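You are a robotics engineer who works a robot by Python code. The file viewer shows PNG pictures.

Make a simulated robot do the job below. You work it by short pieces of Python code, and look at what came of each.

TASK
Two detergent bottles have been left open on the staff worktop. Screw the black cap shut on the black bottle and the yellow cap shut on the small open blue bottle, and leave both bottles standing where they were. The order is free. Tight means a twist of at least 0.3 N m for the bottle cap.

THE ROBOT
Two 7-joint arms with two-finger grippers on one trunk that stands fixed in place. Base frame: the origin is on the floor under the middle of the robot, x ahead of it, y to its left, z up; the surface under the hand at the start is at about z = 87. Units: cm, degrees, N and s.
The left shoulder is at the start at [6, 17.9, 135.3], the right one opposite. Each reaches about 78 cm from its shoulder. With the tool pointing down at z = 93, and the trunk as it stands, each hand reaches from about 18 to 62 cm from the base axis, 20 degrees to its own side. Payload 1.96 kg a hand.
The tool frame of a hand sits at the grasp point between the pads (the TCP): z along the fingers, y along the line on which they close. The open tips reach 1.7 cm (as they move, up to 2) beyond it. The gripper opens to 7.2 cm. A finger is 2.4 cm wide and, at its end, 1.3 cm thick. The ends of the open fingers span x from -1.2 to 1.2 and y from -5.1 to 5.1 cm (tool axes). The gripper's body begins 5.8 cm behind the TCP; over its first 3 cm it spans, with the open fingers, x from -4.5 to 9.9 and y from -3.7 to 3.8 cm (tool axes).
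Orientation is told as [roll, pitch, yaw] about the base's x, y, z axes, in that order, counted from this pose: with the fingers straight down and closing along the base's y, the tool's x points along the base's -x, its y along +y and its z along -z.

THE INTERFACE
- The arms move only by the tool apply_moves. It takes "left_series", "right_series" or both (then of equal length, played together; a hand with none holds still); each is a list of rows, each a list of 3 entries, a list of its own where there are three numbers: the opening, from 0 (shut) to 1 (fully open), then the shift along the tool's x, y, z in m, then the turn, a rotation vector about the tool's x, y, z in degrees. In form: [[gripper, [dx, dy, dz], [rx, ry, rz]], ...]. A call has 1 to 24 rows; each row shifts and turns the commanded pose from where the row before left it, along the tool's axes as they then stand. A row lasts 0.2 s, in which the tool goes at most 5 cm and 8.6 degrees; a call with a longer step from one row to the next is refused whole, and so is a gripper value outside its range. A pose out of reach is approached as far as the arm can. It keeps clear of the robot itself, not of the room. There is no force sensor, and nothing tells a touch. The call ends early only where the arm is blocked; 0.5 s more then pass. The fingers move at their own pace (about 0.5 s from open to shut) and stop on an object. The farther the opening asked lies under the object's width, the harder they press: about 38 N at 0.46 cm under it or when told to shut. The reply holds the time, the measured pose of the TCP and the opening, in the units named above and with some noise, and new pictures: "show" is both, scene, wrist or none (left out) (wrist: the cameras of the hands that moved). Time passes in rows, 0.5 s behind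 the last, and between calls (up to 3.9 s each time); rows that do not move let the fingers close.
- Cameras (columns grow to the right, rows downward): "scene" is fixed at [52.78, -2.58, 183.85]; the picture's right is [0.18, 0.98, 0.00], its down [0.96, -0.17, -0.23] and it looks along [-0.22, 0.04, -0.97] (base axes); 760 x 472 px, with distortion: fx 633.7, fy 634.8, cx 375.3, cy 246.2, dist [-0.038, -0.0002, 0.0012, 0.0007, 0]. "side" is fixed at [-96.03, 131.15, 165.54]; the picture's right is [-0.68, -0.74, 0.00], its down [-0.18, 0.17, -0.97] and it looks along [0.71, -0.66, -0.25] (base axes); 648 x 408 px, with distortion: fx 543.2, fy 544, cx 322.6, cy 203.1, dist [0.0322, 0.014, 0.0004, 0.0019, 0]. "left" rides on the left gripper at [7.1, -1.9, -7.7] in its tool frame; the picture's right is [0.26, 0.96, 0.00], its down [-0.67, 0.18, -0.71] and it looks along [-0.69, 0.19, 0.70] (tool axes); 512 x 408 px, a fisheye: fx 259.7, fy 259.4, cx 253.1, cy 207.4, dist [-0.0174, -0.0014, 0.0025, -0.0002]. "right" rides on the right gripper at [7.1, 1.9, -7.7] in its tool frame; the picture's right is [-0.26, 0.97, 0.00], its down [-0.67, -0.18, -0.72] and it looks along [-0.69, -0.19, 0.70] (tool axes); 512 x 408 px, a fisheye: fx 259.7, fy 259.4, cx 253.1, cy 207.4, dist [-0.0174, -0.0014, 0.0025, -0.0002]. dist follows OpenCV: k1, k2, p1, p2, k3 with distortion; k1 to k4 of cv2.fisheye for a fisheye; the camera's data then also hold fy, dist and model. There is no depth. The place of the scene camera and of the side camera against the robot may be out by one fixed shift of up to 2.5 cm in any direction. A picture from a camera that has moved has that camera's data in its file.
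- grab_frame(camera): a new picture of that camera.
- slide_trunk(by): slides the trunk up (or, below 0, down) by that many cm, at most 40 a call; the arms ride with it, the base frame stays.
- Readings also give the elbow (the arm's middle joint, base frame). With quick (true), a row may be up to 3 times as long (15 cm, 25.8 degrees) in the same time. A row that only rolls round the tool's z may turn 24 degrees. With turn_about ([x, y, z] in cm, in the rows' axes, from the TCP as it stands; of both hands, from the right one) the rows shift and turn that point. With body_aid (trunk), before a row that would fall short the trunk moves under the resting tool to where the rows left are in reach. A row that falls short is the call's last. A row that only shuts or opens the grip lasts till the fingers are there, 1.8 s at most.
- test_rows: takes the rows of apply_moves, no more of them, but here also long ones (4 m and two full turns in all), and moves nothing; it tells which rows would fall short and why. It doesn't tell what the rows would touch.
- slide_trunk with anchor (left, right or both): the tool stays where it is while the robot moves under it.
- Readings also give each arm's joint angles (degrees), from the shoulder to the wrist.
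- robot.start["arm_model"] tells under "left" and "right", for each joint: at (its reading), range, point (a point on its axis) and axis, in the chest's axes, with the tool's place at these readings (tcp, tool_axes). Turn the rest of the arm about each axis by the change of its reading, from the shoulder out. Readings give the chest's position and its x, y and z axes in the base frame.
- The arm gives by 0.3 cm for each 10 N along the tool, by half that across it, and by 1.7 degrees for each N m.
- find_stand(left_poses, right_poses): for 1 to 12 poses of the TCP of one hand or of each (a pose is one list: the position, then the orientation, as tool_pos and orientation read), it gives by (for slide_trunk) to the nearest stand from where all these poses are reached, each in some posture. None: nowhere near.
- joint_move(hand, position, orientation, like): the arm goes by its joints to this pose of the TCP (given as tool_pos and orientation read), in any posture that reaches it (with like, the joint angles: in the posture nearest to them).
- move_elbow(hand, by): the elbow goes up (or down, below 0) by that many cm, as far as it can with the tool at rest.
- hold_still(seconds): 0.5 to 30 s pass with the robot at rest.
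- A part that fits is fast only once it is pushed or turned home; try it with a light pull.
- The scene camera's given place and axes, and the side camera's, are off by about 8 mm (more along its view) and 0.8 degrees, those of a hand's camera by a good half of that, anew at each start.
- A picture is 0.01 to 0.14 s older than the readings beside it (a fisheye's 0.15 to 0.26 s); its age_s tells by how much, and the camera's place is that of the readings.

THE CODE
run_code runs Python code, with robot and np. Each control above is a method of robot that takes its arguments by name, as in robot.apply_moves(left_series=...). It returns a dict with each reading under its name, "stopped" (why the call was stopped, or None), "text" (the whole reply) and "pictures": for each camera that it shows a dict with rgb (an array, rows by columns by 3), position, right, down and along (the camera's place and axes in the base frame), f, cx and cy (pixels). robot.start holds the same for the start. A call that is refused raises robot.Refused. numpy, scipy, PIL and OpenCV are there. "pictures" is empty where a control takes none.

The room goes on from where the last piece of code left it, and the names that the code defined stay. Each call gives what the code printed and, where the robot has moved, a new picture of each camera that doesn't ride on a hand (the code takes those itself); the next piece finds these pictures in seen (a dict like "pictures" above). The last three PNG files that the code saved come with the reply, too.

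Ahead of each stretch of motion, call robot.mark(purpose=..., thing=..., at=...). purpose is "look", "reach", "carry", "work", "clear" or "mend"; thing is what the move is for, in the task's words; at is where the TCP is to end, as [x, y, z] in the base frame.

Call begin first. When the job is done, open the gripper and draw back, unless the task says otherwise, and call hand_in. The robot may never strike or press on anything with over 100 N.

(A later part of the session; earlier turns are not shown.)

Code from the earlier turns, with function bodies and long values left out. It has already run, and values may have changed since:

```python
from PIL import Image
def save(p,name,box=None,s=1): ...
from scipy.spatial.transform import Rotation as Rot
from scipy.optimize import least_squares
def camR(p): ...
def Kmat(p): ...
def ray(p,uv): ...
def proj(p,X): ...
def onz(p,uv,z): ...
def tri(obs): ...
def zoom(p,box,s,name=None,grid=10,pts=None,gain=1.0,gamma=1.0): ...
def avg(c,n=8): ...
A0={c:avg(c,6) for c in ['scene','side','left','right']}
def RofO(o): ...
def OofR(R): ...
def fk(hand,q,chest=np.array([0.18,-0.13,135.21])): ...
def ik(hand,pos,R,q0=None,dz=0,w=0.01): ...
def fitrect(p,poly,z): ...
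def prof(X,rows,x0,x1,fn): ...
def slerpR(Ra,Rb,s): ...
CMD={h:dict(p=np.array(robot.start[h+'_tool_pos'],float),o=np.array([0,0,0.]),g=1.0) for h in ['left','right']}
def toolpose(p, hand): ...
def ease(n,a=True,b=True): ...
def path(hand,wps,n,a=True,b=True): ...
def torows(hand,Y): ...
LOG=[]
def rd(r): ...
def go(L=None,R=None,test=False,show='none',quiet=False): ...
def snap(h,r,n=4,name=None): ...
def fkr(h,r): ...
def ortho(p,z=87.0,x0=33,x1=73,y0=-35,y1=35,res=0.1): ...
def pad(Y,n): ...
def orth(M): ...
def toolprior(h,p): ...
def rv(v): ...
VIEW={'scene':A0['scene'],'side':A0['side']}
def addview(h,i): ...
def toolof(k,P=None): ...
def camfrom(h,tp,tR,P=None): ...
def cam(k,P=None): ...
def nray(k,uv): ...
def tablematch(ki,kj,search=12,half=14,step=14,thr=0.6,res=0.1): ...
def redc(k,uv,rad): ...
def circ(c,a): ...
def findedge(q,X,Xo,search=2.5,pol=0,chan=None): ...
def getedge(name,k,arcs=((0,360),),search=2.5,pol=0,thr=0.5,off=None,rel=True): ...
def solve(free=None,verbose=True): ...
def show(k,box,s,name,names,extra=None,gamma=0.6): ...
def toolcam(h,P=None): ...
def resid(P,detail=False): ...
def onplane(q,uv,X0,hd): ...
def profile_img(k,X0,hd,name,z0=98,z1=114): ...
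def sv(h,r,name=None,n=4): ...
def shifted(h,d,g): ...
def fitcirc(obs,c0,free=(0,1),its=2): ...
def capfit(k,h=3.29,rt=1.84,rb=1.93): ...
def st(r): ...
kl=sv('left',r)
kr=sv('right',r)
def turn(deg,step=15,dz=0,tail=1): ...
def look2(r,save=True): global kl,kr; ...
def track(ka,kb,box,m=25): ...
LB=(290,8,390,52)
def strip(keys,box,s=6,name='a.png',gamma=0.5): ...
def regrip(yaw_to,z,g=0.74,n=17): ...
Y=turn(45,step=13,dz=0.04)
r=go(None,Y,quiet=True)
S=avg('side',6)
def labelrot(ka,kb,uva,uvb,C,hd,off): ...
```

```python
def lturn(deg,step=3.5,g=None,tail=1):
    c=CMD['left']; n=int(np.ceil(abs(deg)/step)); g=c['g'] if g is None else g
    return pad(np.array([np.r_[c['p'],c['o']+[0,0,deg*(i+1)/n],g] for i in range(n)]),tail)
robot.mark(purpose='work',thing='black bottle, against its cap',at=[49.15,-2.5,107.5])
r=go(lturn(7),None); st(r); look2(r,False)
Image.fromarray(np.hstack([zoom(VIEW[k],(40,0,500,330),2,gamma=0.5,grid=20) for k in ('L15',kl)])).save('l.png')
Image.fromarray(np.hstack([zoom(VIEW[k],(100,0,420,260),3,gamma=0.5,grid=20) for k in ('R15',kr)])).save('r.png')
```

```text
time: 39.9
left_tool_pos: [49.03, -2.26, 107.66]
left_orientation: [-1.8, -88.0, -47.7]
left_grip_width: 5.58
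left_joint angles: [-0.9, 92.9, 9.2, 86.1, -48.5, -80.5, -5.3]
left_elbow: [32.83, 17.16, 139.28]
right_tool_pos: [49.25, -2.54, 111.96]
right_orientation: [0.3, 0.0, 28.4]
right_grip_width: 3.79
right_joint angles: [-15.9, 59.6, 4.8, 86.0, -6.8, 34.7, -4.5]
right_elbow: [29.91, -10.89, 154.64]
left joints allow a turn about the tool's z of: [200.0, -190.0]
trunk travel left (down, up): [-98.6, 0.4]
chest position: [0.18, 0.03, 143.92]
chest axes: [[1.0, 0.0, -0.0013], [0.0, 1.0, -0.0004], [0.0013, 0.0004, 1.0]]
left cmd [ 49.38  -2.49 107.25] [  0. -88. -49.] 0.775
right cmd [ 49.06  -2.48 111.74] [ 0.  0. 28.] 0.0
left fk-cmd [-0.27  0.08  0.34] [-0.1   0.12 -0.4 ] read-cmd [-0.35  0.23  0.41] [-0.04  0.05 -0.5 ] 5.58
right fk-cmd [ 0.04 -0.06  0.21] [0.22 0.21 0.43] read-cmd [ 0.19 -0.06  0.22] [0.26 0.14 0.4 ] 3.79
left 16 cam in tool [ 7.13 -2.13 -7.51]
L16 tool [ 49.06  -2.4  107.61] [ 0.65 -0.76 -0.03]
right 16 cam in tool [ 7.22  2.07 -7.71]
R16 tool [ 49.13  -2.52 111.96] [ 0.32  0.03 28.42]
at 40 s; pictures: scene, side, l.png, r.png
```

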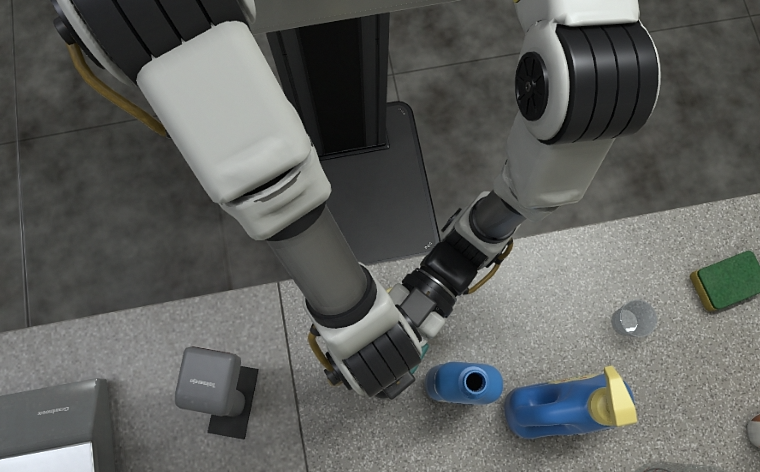

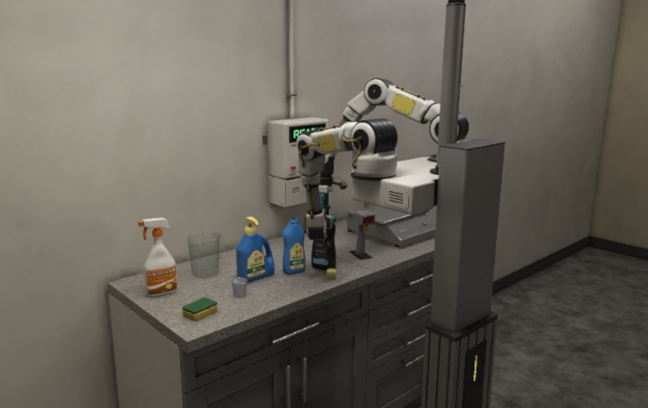

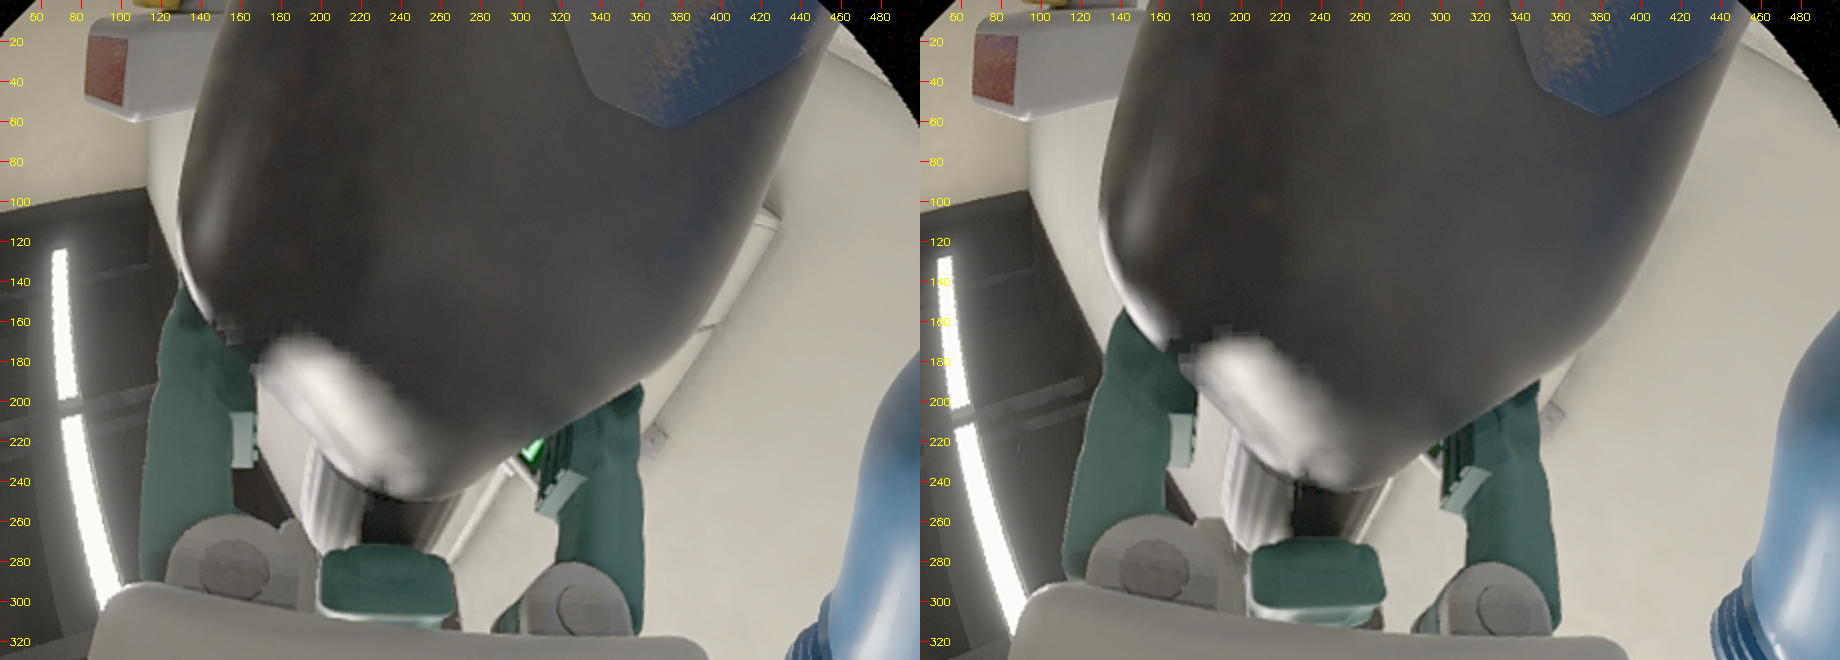

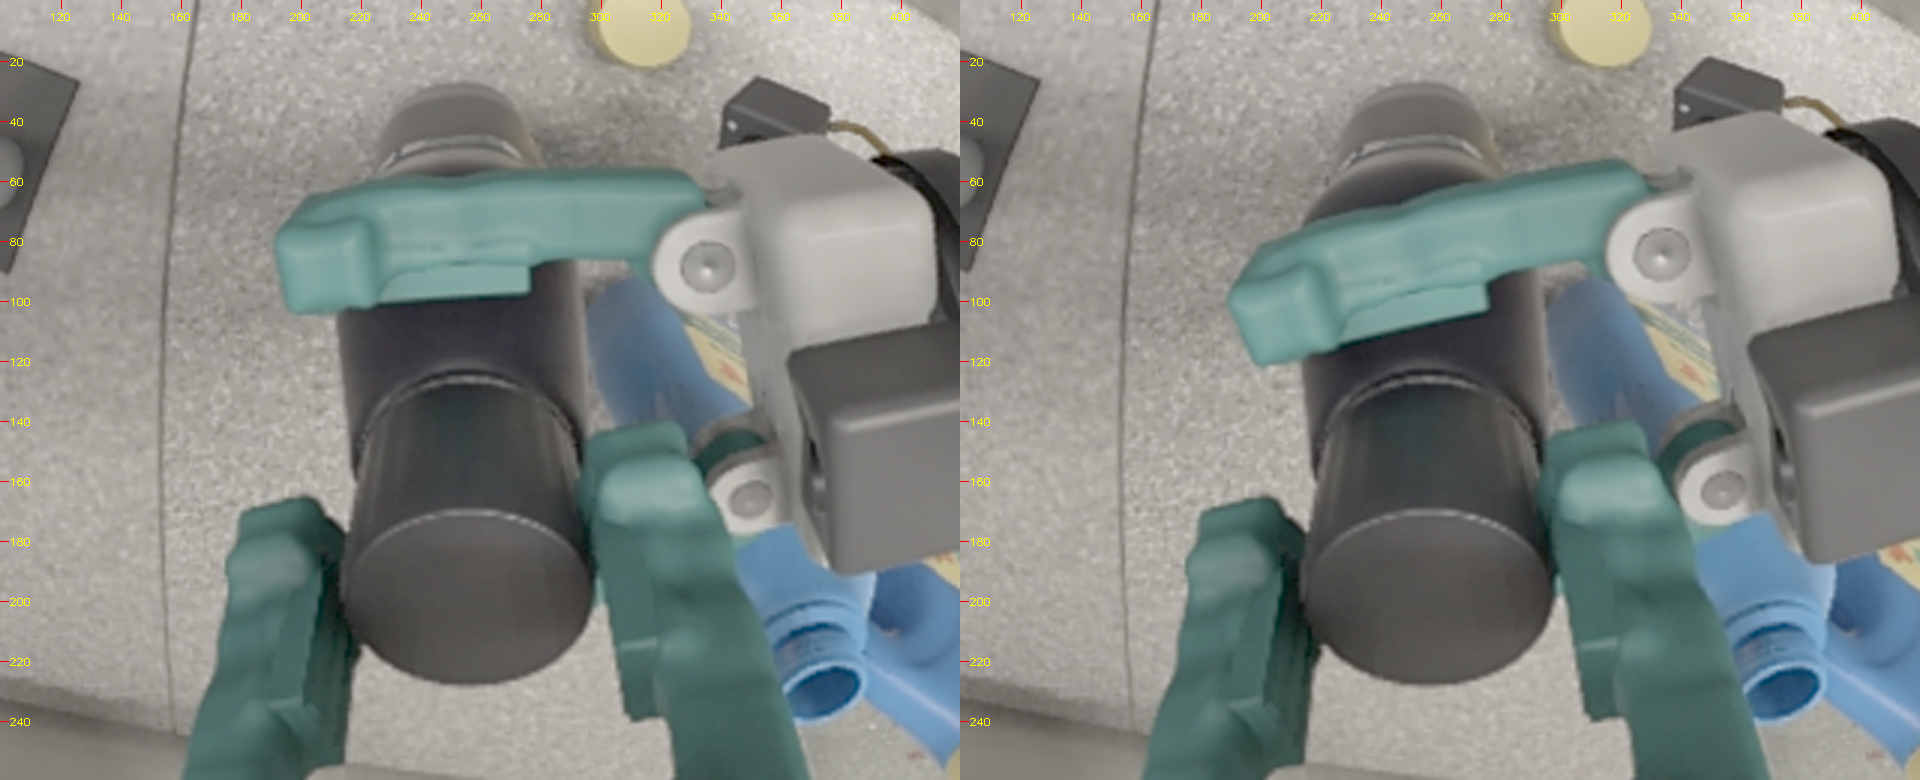

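```python
print(labelrot('L14','L16',[(351.5,41.5),(302,23)],[(381.5,56.5),(350,43)],[49.15,-2.5],-55,2.5))
KB=dict(c=np.array([49.15,-2.5]),hd=13.0,z=[87,92,99,103.5,105,106,107,108.1,108.6,112.1,112.2],a=[4.8,4.8,4.4,4.8,4.35,3.6,2.8,2.05,2.0,1.95,0.01],b=[2.8,2.8,2.6,2.75,2.65,2.45,2.25,2.05,2.0,1.95,0.01])
BB=dict(c=np.array([53.87,8.39]),hd=76.5,z=[87,91,97.5,101.8,103,104,105,106,106.6,110,110.1],a=[4.3,4.3,3.9,4.3,4.05,3.4,2.65,1.9,1.8,1.75,0.01],b=[2.6,2.6,2.4,2.55,2.5,2.3,2.1,1.9,1.8,1.75,0.01])
def bdist(B,X):
    d=X[:,:2]-B['c']; t=np.radians(B['hd']); u=d@[np.cos(t),np.sin(t)]; v=d@[-np.sin(t),np.cos(t)]
    a=np.interp(X[:,2],B['z'],B['a']); b=np.interp(X[:,2],B['z'],B['b']); rr=0.85*b
    qx=np.abs(u)-(a-rr); qy=np.abs(v)-(b-rr)
    dist=np.hypot(np.maximum(qx,0),np.maximum(qy,0))+np.minimum(np.maximum(qx,qy),0)-rr
    return np.where(X[:,2]>B['z'][-1],np.hypot(np.maximum(np.hypot(u,v)-2,0),X[:,2]-B['z'][-1]),dist)
def handpts(h,g):
    w=g*7.2; th=np.arctan((w/2-2.29)/4.9); P=[]
    for s in(-1,1):
        for l in np.linspace(0,6.85,10):
            for t in(-0.23 if l>2.5 else 0.1,1.15):
                for x in(-1.2,0,1.2): P.append([x,s*(2.52+l*np.sin(th)+t*np.cos(th)),-4.9+l*np.cos(th)-t*np.sin(th)])
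        for a in np.linspace(0,6.28,8): P+= [[x,s*2.52+0.9*np.cos(a),-4.9+0.9*np.sin(a)] for x in(-.8,.8)]
    for z in(-5.8,-8.8):
        P+=[[x,y,z] for x in(-1.9,1.9) for y in np.linspace(-3.8,3.8,7)]+[[-4.5,y,z] for y in(-1.6,0,1.6)]+[[x,y*(1 if h=='right' else -1),z] for x in(5.5,9.9) for y in(0,2,3.8)]
    for z in(-10,-13,-16,-19,-22):
        P+=[[(4.2 if z>-15 else 5.5)*np.cos(a),(4.2 if z>-15 else 5.5)*np.sin(a),z] for a in np.linspace(0,6.28,12)]
    return np.array(P)
def clear(h,Y,Bs):
    for y in Y:
        X=y[:3]+(LOFF if h=='left' else 0)+handpts(h,y[6])@RofO(y[3:6]).T
        print(y.round(1),[round(float(bdist(B,X).min()),1) for B in Bs],'zmin',X[:,2].min().round(1))
LOFF=np.array([-0.28,0.06,0.05])
def polar(C,wps,n,a=True,b=True):
    """left hand about the axis C: waypoints (s, r, heading, z, grip), from the commanded pose"""
    from scipy.interpolate import PchipInterpolator
    c=CMD['left']; hd=np.radians(c['o'][2]); d=C-(c['p']+LOFF)[:2]; u=np.array([np.cos(hd),np.sin(hd)]); v=np.array([-u[1],u[0]])
    W=np.array([[0,d@u,c['o'][2],c['p'][2]+LOFF[2],c['g'],d@v]]+[list(w)+[0] for w in wps]); Z=PchipInterpolator(W[:,0],W[:,1:])(ease(n,a,b)); out=[]
    for r_,h_,z_,g_,l_ in Z:
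        u=np.array([np.cos(np.radians(h_)),np.sin(np.radians(h_))]); v=np.array([-u[1],u[0]])
        out.append(np.r_[np.r_[C-r_*u-l_*v,z_]-LOFF,0,-88,h_,g_])
    return np.array(out)
Y=polar(KB['c'],[(0.08,0.3,-48,107.8,1),(0.3,4,-33,107.6,1),(0.55,7,-8,105,1),(0.8,5.5,13,101.8,1),(1,1.0,13,101.6,1)],16)
clear('left',Y,[KB,BB]); go(Y,None,test=True)
Y2=np.vstack([Y,[np.r_[np.r_[KB['c']-np.array([np.cos(np.radians(h)),np.sin(np.radians(h))]),101.6]-LOFF,0,-88,h,0] for h in(20,27,35)]]); go(Y2,None,test=True)
```

```text
(array([-20.62,  -0.08]), array([-2.2, -0.5,  1. , -0. ]), array([[ 48.17,  -0.13, 100.77],
       [ 47.23,  -0.79, 100.8 ]]))
[ 49.4  -2.5 107.5   0.  -88.  -48.8   0.9] [-0.2, 4.9] zmin 97.8
[ 49.2  -2.4 107.7   0.  -88.  -48.1   1. ] [0.4, 4.9] zmin 98.1
[ 48.8  -1.9 107.7   0.  -88.  -45.8   1. ] [0.5, 4.8] zmin 98.1
[ 47.7  -1.1 107.7   0.  -88.  -40.7   1. ] [0.8, 4.6] zmin 98.0
[ 46.4  -0.5 107.6   0.  -88.  -34.5   1. ] [1.2, 4.3] zmin 97.9
[ 45.2  -0.3 107.3   0.  -88.  -28.1   1. ] [1.5, 4.9] zmin 97.6
[ 43.8  -0.5 106.5   0.  -88.  -20.6   1. ] [1.7, 5.9] zmin 96.9
[ 42.8  -1.  105.6   0.  -88.  -12.9   1. ] [1.9, 6.9] zmin 95.9
[ 42.5  -1.9 104.7   0.  -88.   -5.8   1. ] [1.9, 7.6] zmin 95.0
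[ 42.7  -2.8 103.5   0.  -88.    2.2   1. ] [1.8, 8.0] zmin 93.9
[ 43.3  -3.6 102.4   0.  -88.    9.4   1. ] [1.7, 8.4] zmin 92.8
[ 44.   -3.8 101.8   0.  -88.   12.9   1. ] [1.6, 8.0] zmin 92.1
[ 45.   -3.6 101.6   0.  -88.   13.    1. ] [1.3, 7.0] zmin 92.0
[ 46.4  -3.3 101.6   0.  -88.   13.    1. ] [0.9, 5.6] zmin 91.9
[ 47.7  -3.  101.6   0.  -88.   13.    1. ] [0.6, 4.4] zmin 91.9
[ 48.5  -2.8 101.6   0.  -88.   13.    1. ] [0.4, 3.7] zmin 91.9
left_series 16 max step 0.0154 8.0
left hand would fall short: row 12 (row 12: the arm would meet the robot's body; short by 0.4 cm and 1.0 degrees; the last pose is in reach with the trunk moved by -5.0 cm; with body_aid the robot looks for a place from which the rows are in reach)
left_series 19 max step 0.0154 8.0
left hand would fall short: row 12, 17, 18, 19 (row 12: the arm would meet the robot's body; short by 0.4 cm and 1.0 degrees; the last pose is in reach with the trunk moved by -10.0 cm; with body_aid the robot looks for a place from which the rows are in reach)
at 40 s; pictures: scene, side
```

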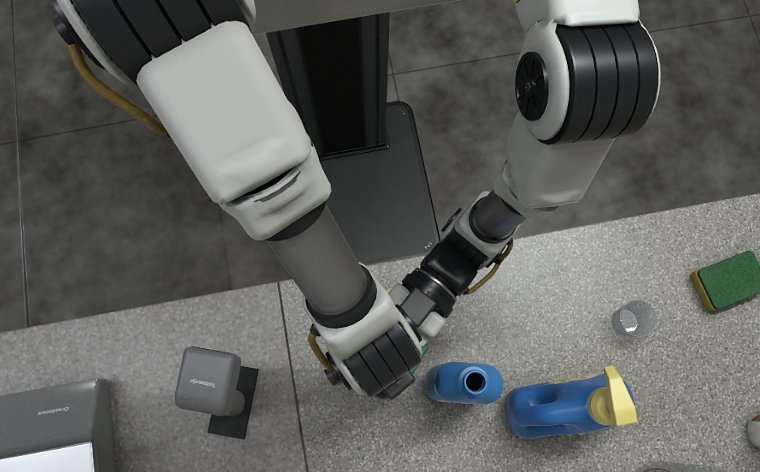

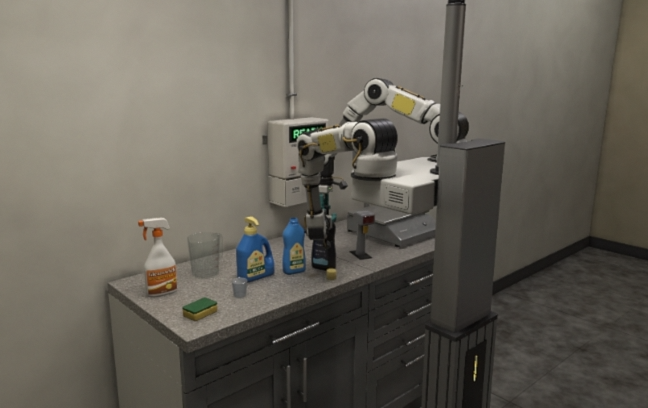

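```python
def polar(C,wps,n,a=True,b=True):
    """left hand about the axis C: waypoints (s, r, heading, z, grip, pitch), from the commanded pose"""
    from scipy.interpolate import PchipInterpolator
    c=CMD['left']; hd=np.radians(c['o'][2]); d=C-(c['p']+LOFF)[:2]; u=np.array([np.cos(hd),np.sin(hd)]); v=np.array([-u[1],u[0]])
    W=np.array([[0,d@u,c['o'][2],c['p'][2]+LOFF[2],c['g'],c['o'][1],d@v]]+[list(w)+[0] for w in wps]); Z=PchipInterpolator(W[:,0],W[:,1:])(ease(n,a,b)); out=[]
    for r_,h_,z_,g_,p_,l_ in Z:
        u=np.array([np.cos(np.radians(h_)),np.sin(np.radians(h_))]); v=np.array([-u[1],u[0]])
        out.append(np.r_[np.r_[C-r_*u-l_*v,z_]-LOFF,0,p_,h_,g_])
    return np.array(out)
KB['hd']=14
Y=polar(KB['c'],[(0.08,0.3,-48,107.8,1,-88),(0.3,3.5,-33,107.6,1,-87),(0.55,5.8,-8,105.6,1,-85),(0.8,4.0,12,103,1,-83),(1,1.2,14,102.6,1,-83)],15)
clear('left',Y,[KB,BB]); go(Y,None,test=True)
Y2=np.vstack([Y,[np.r_[np.r_[KB['c']-1.2*np.array([np.cos(np.radians(h)),np.sin(np.radians(h))]),102.6]-LOFF,0,-83,h,0] for h in(18,22,26,30,35)]]); go(Y2,None,test=True)
```

```text
[ 49.3  -2.5 107.5   0.  -88.  -48.8   0.9] [-0.2, 4.9] zmin 97.9
[ 49.2  -2.3 107.7   0.  -88.  -48.    1. ] [0.4, 4.9] zmin 98.1
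[ 48.7  -1.9 107.7   0.  -87.9 -45.2   1. ] [0.5, 4.8] zmin 98.1
[ 47.6  -1.1 107.7   0.  -87.5 -39.3   1. ] [0.8, 4.5] zmin 98.1
[ 46.4  -0.6 107.5   0.  -87.  -32.7   1. ] [1.1, 4.4] zmin 98.0
[ 45.4  -0.6 107.1   0.  -86.4 -25.3   1. ] [1.2, 5.0] zmin 97.7
[ 44.3  -1.  106.4   0.  -85.8 -16.9   1. ] [1.2, 5.8] zmin 97.0
[ 43.7  -1.7 105.6   0.  -85.1  -9.    1. ] [1.3, 6.7] zmin 96.3
[ 43.8  -2.4 104.8   0.  -84.4  -1.4   1. ] [1.1, 7.0] zmin 95.6
[ 44.4  -3.1 103.8   0.  -83.5   6.1   1. ] [1.1, 7.0] zmin 94.7
[ 45.3  -3.4 103.1   0.  -83.   11.3   1. ] [1.1, 6.7] zmin 94.0
[ 46.1  -3.3 102.8   0.  -83.   12.8   1. ] [1.0, 6.1] zmin 93.7
[ 47.   -3.1 102.6   0.  -83.   13.6   1. ] [0.8, 5.2] zmin 93.6
[ 47.8  -3.  102.6   0.  -83.   13.9   1. ] [0.6, 4.5] zmin 93.5
[ 48.3  -2.9 102.6   0.  -83.   14.    1. ] [0.4, 4.1] zmin 93.5
left_series 15 max step 0.0138 8.4
every row is in reach
left_series 20 max step 0.0138 8.4
left hand would fall short: row 19, 20 (row 19: the arm would meet the robot's body; short by 0.1 cm and 3.0 degrees; the last pose is in reach with the trunk moved by -5.0 cm; with body_aid the robot looks for a place from which the rows are in reach)
at 40 s; pictures: scene, side
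```

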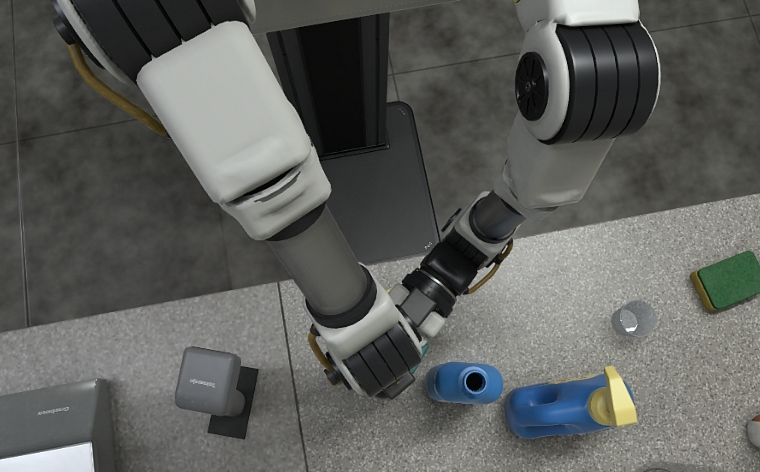

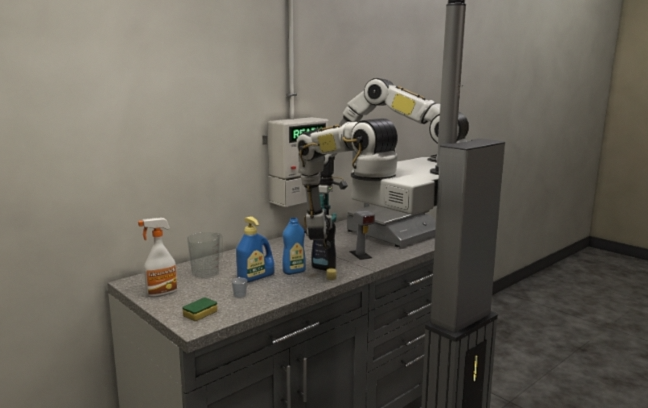

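```python
c0=dict(CMD['left'])
pre=np.array([np.r_[c0['p']+[0,0,0.45],c0['o'],c0['g']],np.r_[c0['p']+[0,0,0.45],c0['o'],1]])
CMD['left']=dict(p=c0['p']+[0,0,0.45],o=c0['o'],g=1.0)
Y=polar(KB['c'],[(0.25,3.5,-33,107.7,1,-87),(0.52,5.8,-8,105.7,1,-85),(0.79,4.0,12,103,1,-83),(1,1.3,14,102.6,1,-83)],15)
CMD['left']=c0; Y=pad(np.vstack([pre,Y]),1)
print(max(np.linalg.norm(x[2]) for x in torows('left',Y)))
robot.mark(purpose='mend',thing='black bottle: firmer hold across its flat faces',at=[47.9,-2.8,102.6])
r=go(Y,None); st(r); look2(r,False)
save(VIEW[kl],'l.png',s=2); zoom(VIEW[kr],(60,0,460,300),3,'r.png',gamma=0.5,grid=20);
```

```text
7.733702075137087
time: 44.1
left_tool_pos: [48.0, -2.67, 102.6]
left_orientation: [1.7, -83.1, 12.2]
left_grip_width: 7.19
left_joint angles: [-12.3, 113.7, 38.7, 68.5, 10.9, -97.0, -33.2]
left_elbow: [28.64, 10.86, 130.86]
right_tool_pos: [49.25, -2.54, 111.96]
right_orientation: [0.4, 0.0, 28.2]
right_grip_width: 3.79
right_joint angles: [-15.9, 59.5, 4.8, 86.1, -6.8, 34.6, -4.3]
right_elbow: [30.17, -10.76, 154.56]
left joints allow a turn about the tool's z of: [160.0, 0.0]
trunk travel left (down, up): [-98.6, 0.4]
chest position: [0.22, -0.04, 143.96]
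chest axes: [[1.0, 0.0, -0.0018], [0.0, 1.0, 0.0], [0.0018, 0.0, 1.0]]
left cmd [ 48.17  -2.87 102.55] [  0. -83.  14.] 1.0
right cmd [ 49.06  -2.48 111.74] [ 0.  0. 28.] 0.0
left fk-cmd [-0.36  0.02 -0.04] [ 0.24 -0.06  0.01] read-cmd [-0.17  0.2   0.05] [ 0.22 -0.05 -0.11] 7.19
right fk-cmd [ 0.07 -0.11  0.26] [0.27 0.15 0.24] read-cmd [ 0.19 -0.06  0.22] [0.35 0.19 0.2 ] 3.79
left 17 cam in tool [ 7.08 -2.23 -8.06]
L17 tool [ 47.83  -2.85 102.57] [ 0.96  0.24 -0.12]
right 17 cam in tool [ 7.21  2.05 -7.71]
R17 tool [ 49.15  -2.55 111.99] [ 0.37 -0.01 28.24]
at 44 s; pictures: scene, side, l.png, r.png
```

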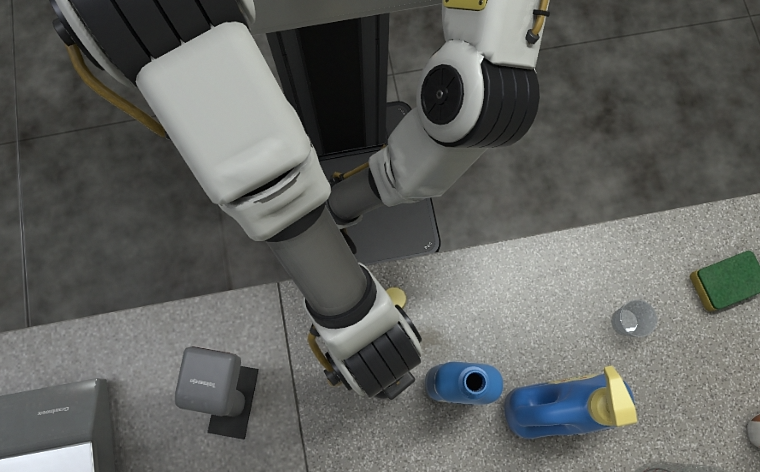

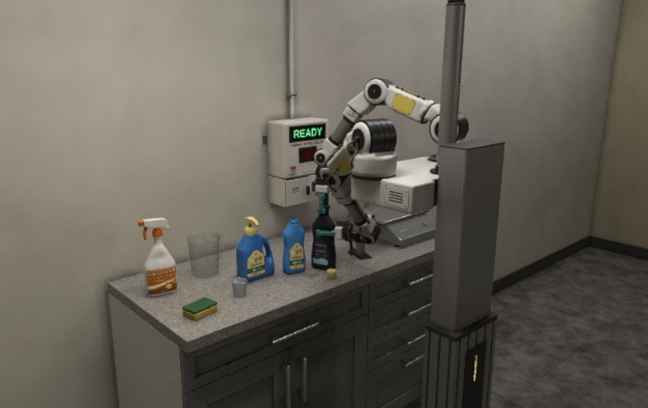

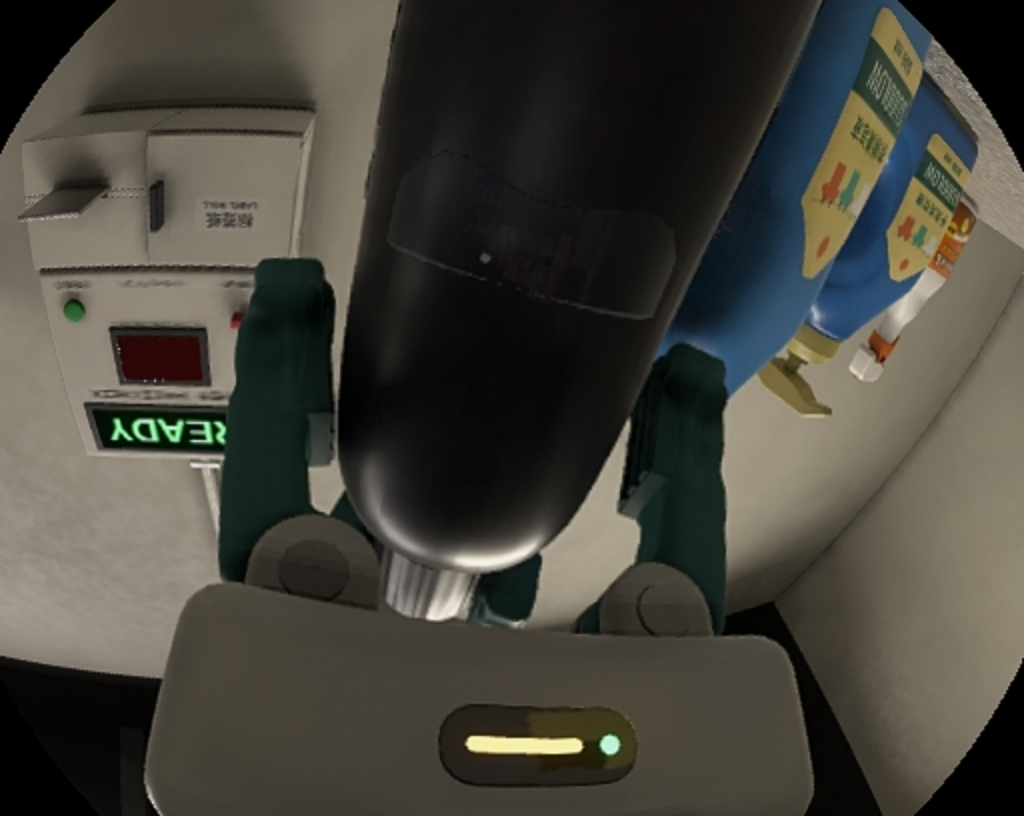

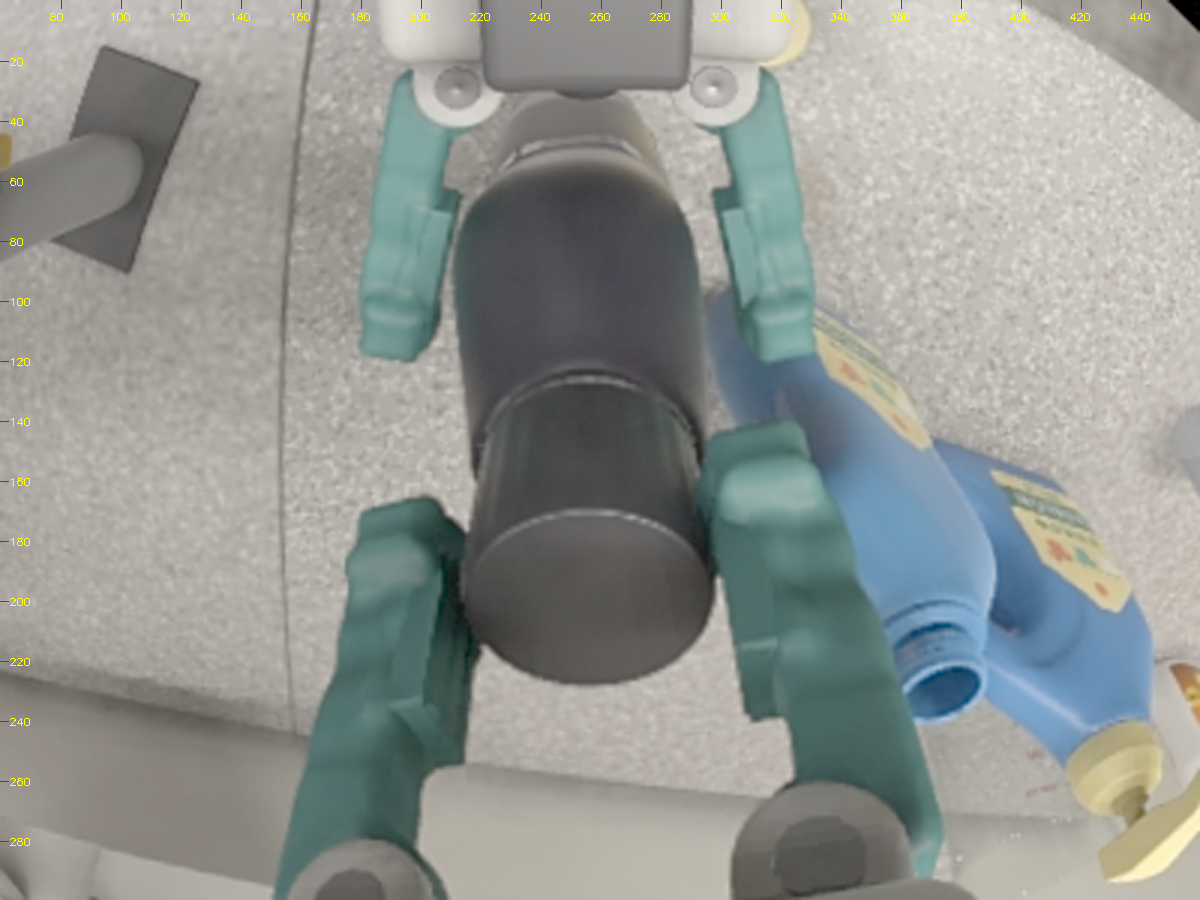

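```python
LOFF=np.array([-0.3,0.04,0.03])
def lpose(C,r_,h_,z_,g_,p_,l_=0):
    u=np.array([np.cos(np.radians(h_)),np.sin(np.radians(h_))]); v=np.array([-u[1],u[0]])
    return np.r_[np.r_[C-r_*u+l_*v,z_]-LOFF,0,p_,h_,g_]
C=np.array([49.15,-2.5])
Y=np.array([lpose(C,1.3,14,102.6,0.9,-83,-0.1),lpose(C,1.3,14,102.6,0,-83,-0.1)])
robot.mark(purpose='work',thing='black bottle, against its cap',at=[47.9,-2.9,102.6])
Y=np.vstack([Y,[lpose(C,1.3,h,102.6,0,-83,-0.1) for h in(16,18,18)]])
r=go(Y,None); st(r); look2(r,False)
Image.fromarray(np.hstack([zoom(VIEW[k],(160,0,350,240),4,gamma=0.5,grid=20) for k in ('R17',kr)])).save('r.png')
```

```text
time: 46.3
left_tool_pos: [47.64, -3.07, 102.62]
left_orientation: [1.6, -83.2, 15.2]
left_grip_width: 5.71
left_joint angles: [-17.2, 112.3, 36.3, 65.5, 19.4, -96.7, -30.7]
left_elbow: [28.1, 8.99, 131.32]
right_tool_pos: [49.17, -2.6, 112.1]
right_orientation: [0.2, 0.0, 29.3]
right_grip_width: 3.79
right_joint angles: [-15.8, 59.7, 5.0, 86.0, -7.1, 34.6, -5.0]
right_elbow: [30.05, -10.65, 154.81]
left joints allow a turn about the tool's z of: [160.0, 0.0]
trunk travel left (down, up): [-98.6, 0.4]
chest position: [0.35, -0.0, 144.01]
chest axes: [[1.0, 0.0, -0.0015], [0.0, 1.0, 0.0001], [0.0015, -0.0001, 1.0]]
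left cmd [ 48.24  -3.04 102.57] [  0. -83.  18.] 0.0
right cmd [ 49.06  -2.48 111.74] [ 0.  0. 28.] 0.0
left fk-cmd [-0.22  0.04  0.04] [ 0.24 -0.11 -1.  ] read-cmd [-0.6  -0.03  0.05] [ 0.24 -0.14 -1.21] 5.71
right fk-cmd [ 0.17 -0.03  0.21] [0.27 0.2  1.18] read-cmd [ 0.11 -0.12  0.36] [0.18 0.1  1.3 ] 3.79
left 18 cam in tool [ 7.   -2.07 -7.66]
L18 tool [ 47.85  -3.06 102.63] [ 0.95  0.29 -0.12]
right 18 cam in tool [ 7.16  2.04 -7.67]
R18 tool [ 49.17  -2.54 112.02] [ 0.27  0.03 29.23]
at 46 s; pictures: scene, side, r.png
```

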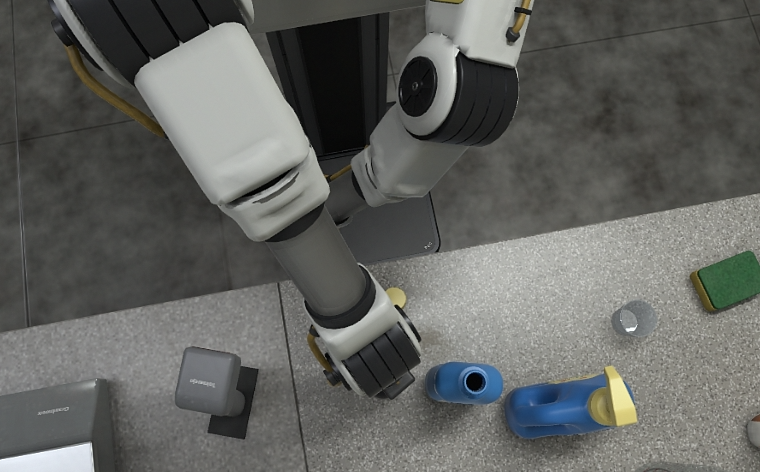

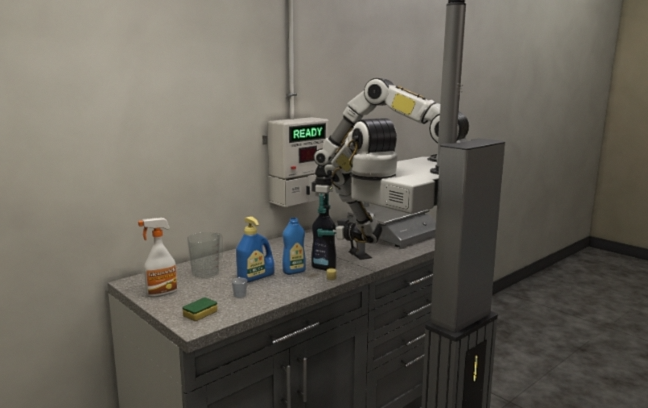

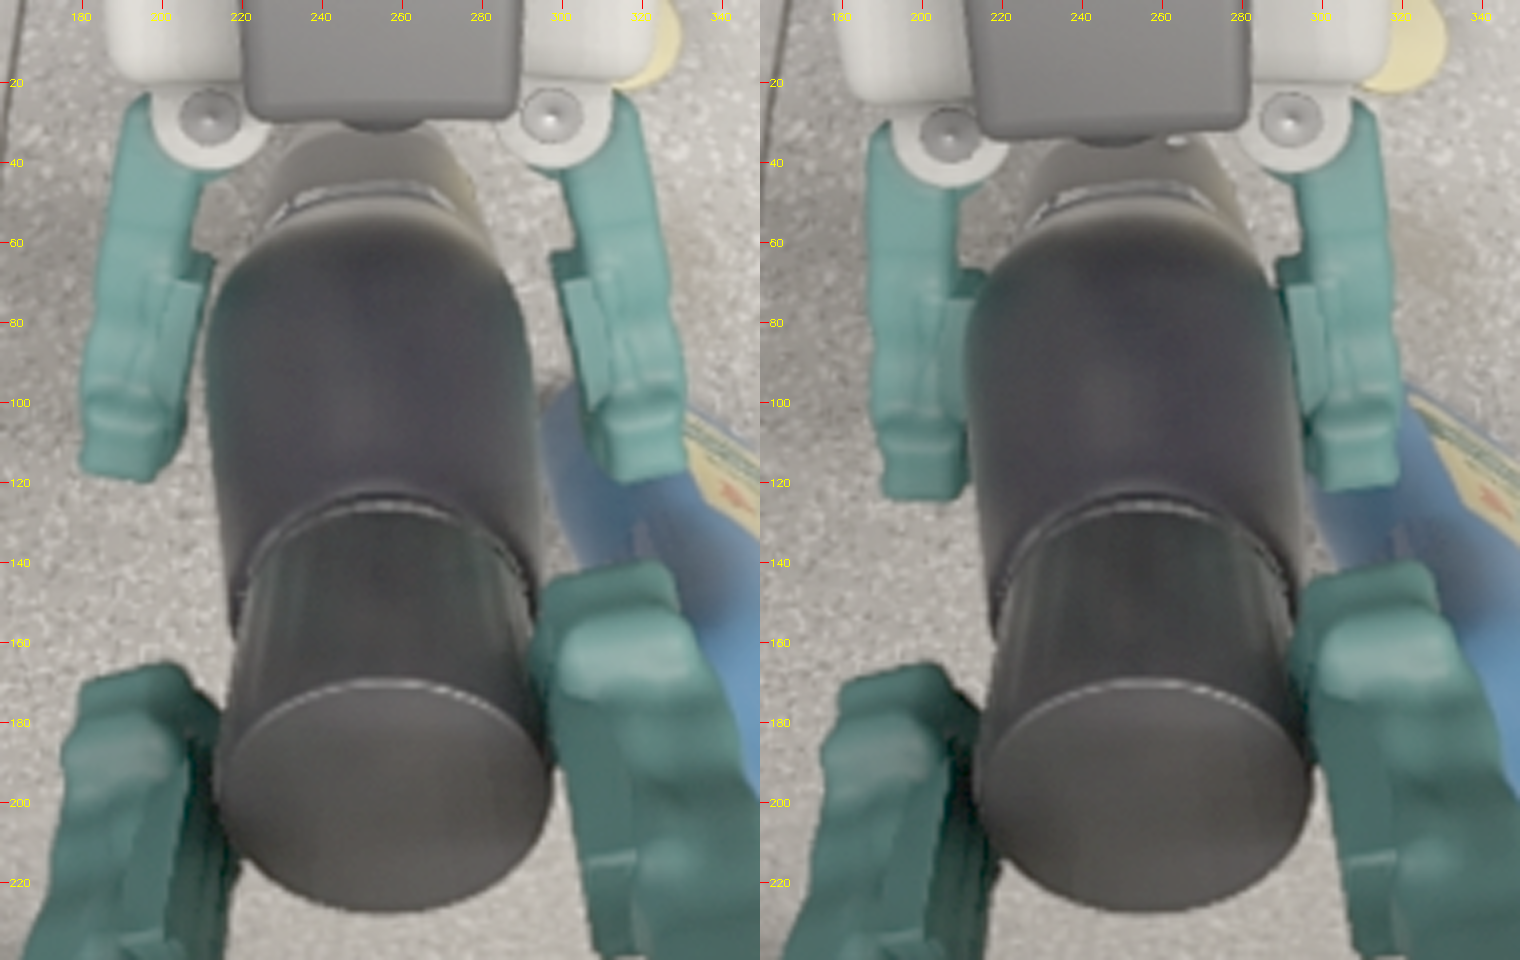

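```python
c0=dict(CMD['left'])
pre=np.array([lpose(C,1.3,15.5,102.6,0,-83,-0.1),lpose(C,1.3,15.5,102.6,1,-83,-0.1)])
CMD['left']=dict(p=pre[-1][:3],o=pre[-1][3:6],g=1.0)
YL=path('left',[(0.13,lpose(C,4.0,11,103.2,1,-83)[:3],[0,-83,11],1),(0.3,lpose(C,6.8,-6,105.5,1,-84)[:3],[0,-84,-6],1),(0.5,[42.3,3.5,106],[0,-85,-14],1),(1,[43.8,16.5,103.5],[0,-85,-8],0.95)],15)
CMD['left']=c0; YL=np.vstack([pre,YL])
c=CMD['right']; x,y=c['p'][:2]
zz=[111.74,111.74]+[111.74]*5+[112.0,112.25]+[112.25]*4+[112.1,111.95,111.95,111.95]
yy=[28]*9+[32,38.5,45,49]+[49]*4
YR=np.array([[x,y,z,0,0,w,0] for z,w in zip(zz,yy)]); print(len(YL),len(YR))
KB['hd']=15; clear('left',YL,[KB,BB]); go(YL,YR,test=True)
```

```text
17 17
[ 48.2  -3.  102.6   0.  -83.   15.5   0. ] [-2.7, 6.9] zmin 93.5
[ 48.2  -3.  102.6   0.  -83.   15.5   1. ] [0.3, 4.3] zmin 93.5
[ 47.6  -3.2 102.6   0.  -83.   15.1   1. ] [0.5, 4.9] zmin 93.5
[ 46.5  -3.3 102.8   0.  -83.   13.4   1. ] [0.9, 5.8] zmin 93.8
[ 45.2  -3.3 103.3   0.  -83.    9.9   1. ] [1.0, 6.7] zmin 94.2
[ 43.6  -2.7 104.5   0.  -83.5   1.4   1. ] [1.4, 7.4] zmin 95.4
[ 42.7  -1.8 105.5   0.  -84.   -6.2   1. ] [2.0, 7.8] zmin 96.3
[ 42.4  -0.  105.8   0.  -84.5 -10.6   1. ] [1.9, 7.3] zmin 96.5
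[ 42.3   2.4 106.    0.  -84.9 -13.6   1. ] [2.1, 6.9] zmin 96.7
[ 42.3   4.5 106.    0.  -85.  -14.    1. ] [2.9, 6.9] zmin 96.7
[ 42.4   6.6 105.9   0.  -85.  -13.9   1. ] [3.9, 7.2] zmin 96.5
[ 42.5   8.6 105.6   0.  -85.  -13.6   1. ] [5.2, 7.5] zmin 96.3
[ 42.7  10.7 105.3   0.  -85.  -13.    1. ] [6.7, 8.0] zmin 96.0
[ 43.   12.7 104.8   0.  -85.  -11.9   1. ] [8.4, 7.7] zmin 95.5
[ 43.3  14.5 104.2   0.  -85.  -10.4   1. ] [10.0, 7.6] zmin 94.9
[ 43.6  15.7 103.8   0.  -85.   -9.    1. ] [11.1, 7.5] zmin 94.5
[ 43.8  16.5 103.5   0.  -85.   -8.    1. ] [11.7, 7.4] zmin 94.2
left_series 17 max step 0.0241 8.6
right_series 17 max step 0.0026 6.5
every row is in reach
at 46 s; pictures: scene, side
```

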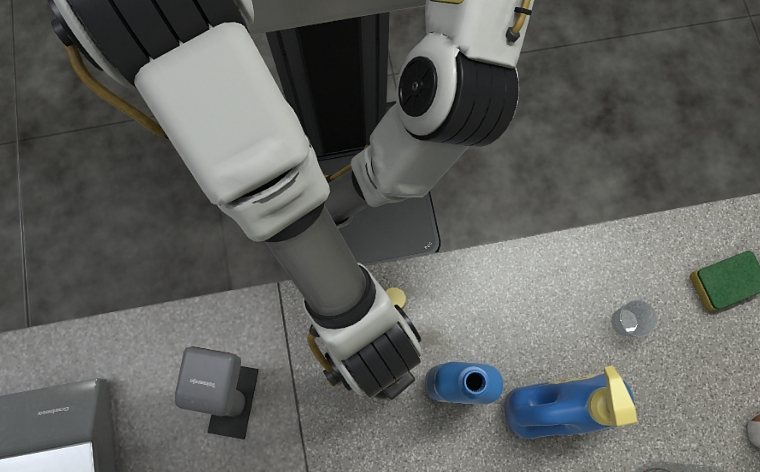

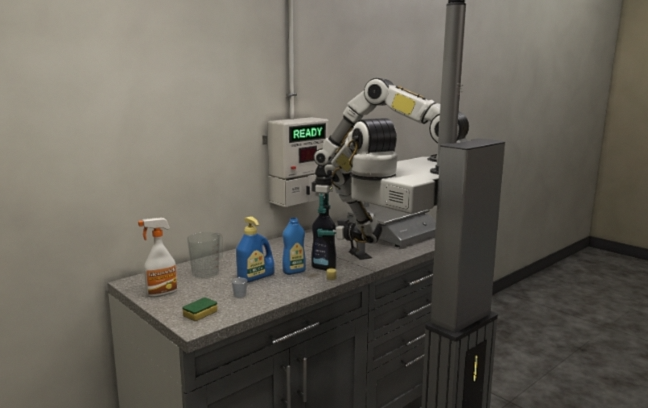

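```python
CMD['left']=dict(p=pre[-1][:3],o=pre[-1][3:6],g=1.0)
YL=path('left',[(0.13,lpose(C,4.0,11,103.2,1,-83)[:3],[0,-83,11],1),(0.32,lpose(C,6.8,-6,105.5,1,-84)[:3],[0,-84,-6],1),(0.52,[42.3,3.5,106],[0,-85,-12],1),(1,[43.8,16.5,103.5],[0,-85,-8],0.95)],15)
CMD['left']=c0; YL=np.vstack([pre,YL])
robot.mark(purpose='mend',thing='black bottle: turn it back to its old heading, left hand clear',at=[49.15,-2.5,112.05])
r=go(YL,YR); st(r); look2(r,False)
Image.fromarray(np.hstack([zoom(VIEW[k],(160,0,350,240),4,gamma=0.5,grid=20) for k in ('R17',kr)])).save('r.png')
save(VIEW[kl],'l.png',s=2)
S=avg('side',6); Image.fromarray(np.hstack([zoom(A0['side'],(295,190,355,285),8,gamma=.6),zoom(S,(295,190,355,285),8,gamma=.6)])).save('a.png')
```

```text
time: 50.6
left_tool_pos: [43.46, 16.5, 103.72]
left_orientation: [-2.2, -85.0, -5.8]
left_grip_width: 6.87
left_joint angles: [1.8, 100.1, -1.1, 99.4, -10.0, -104.7, -2.2]
left_elbow: [31.78, 18.65, 136.12]
right_tool_pos: [49.16, -2.56, 112.1]
right_orientation: [0.2, 0.1, 49.0]
right_grip_width: 3.79
right_joint angles: [-12.9, 59.9, 8.8, 86.2, -13.2, 35.0, -20.6]
right_elbow: [30.44, -11.89, 154.61]
left joints allow a turn about the tool's z of: [150.0, -210.0]
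right joints allow a turn about the tool's z of: [240.0, -180.0]
trunk travel left (down, up): [-98.6, 0.4]
chest position: [0.28, -0.08, 144.2]
chest axes: [[1.0, 0.0, -0.0023], [0.0, 1.0, -0.0004], [0.0023, 0.0004, 1.0]]
left cmd [ 43.8  16.5 103.5] [  0. -85.  -8.] 0.95
right cmd [ 49.06  -2.48 111.95] [ 0.  0. 49.] 0.0
left fk-cmd [-0.28 -0.12  0.24] [-0.13 -0.12 -0.02] read-cmd [-0.34  0.    0.22] [-0.19  0.02  0.01] 6.87
right fk-cmd [ 0.02 -0.24  0.16] [ 0.01  0.27 -0.18] read-cmd [ 0.1  -0.08  0.15] [ 0.06  0.22 -0.  ] 3.79
left 19 cam in tool [ 7.26 -2.04 -7.84]
L19 tool [ 43.44  16.42 103.69] [ 0.99 -0.14 -0.09]
right 19 cam in tool [ 7.17  1.97 -7.71]
R19 tool [ 49.1   -2.66 112.11] [ 0.21  0.15 48.86]
at 51 s; pictures: scene, side, r.png, l.png, a.png
```

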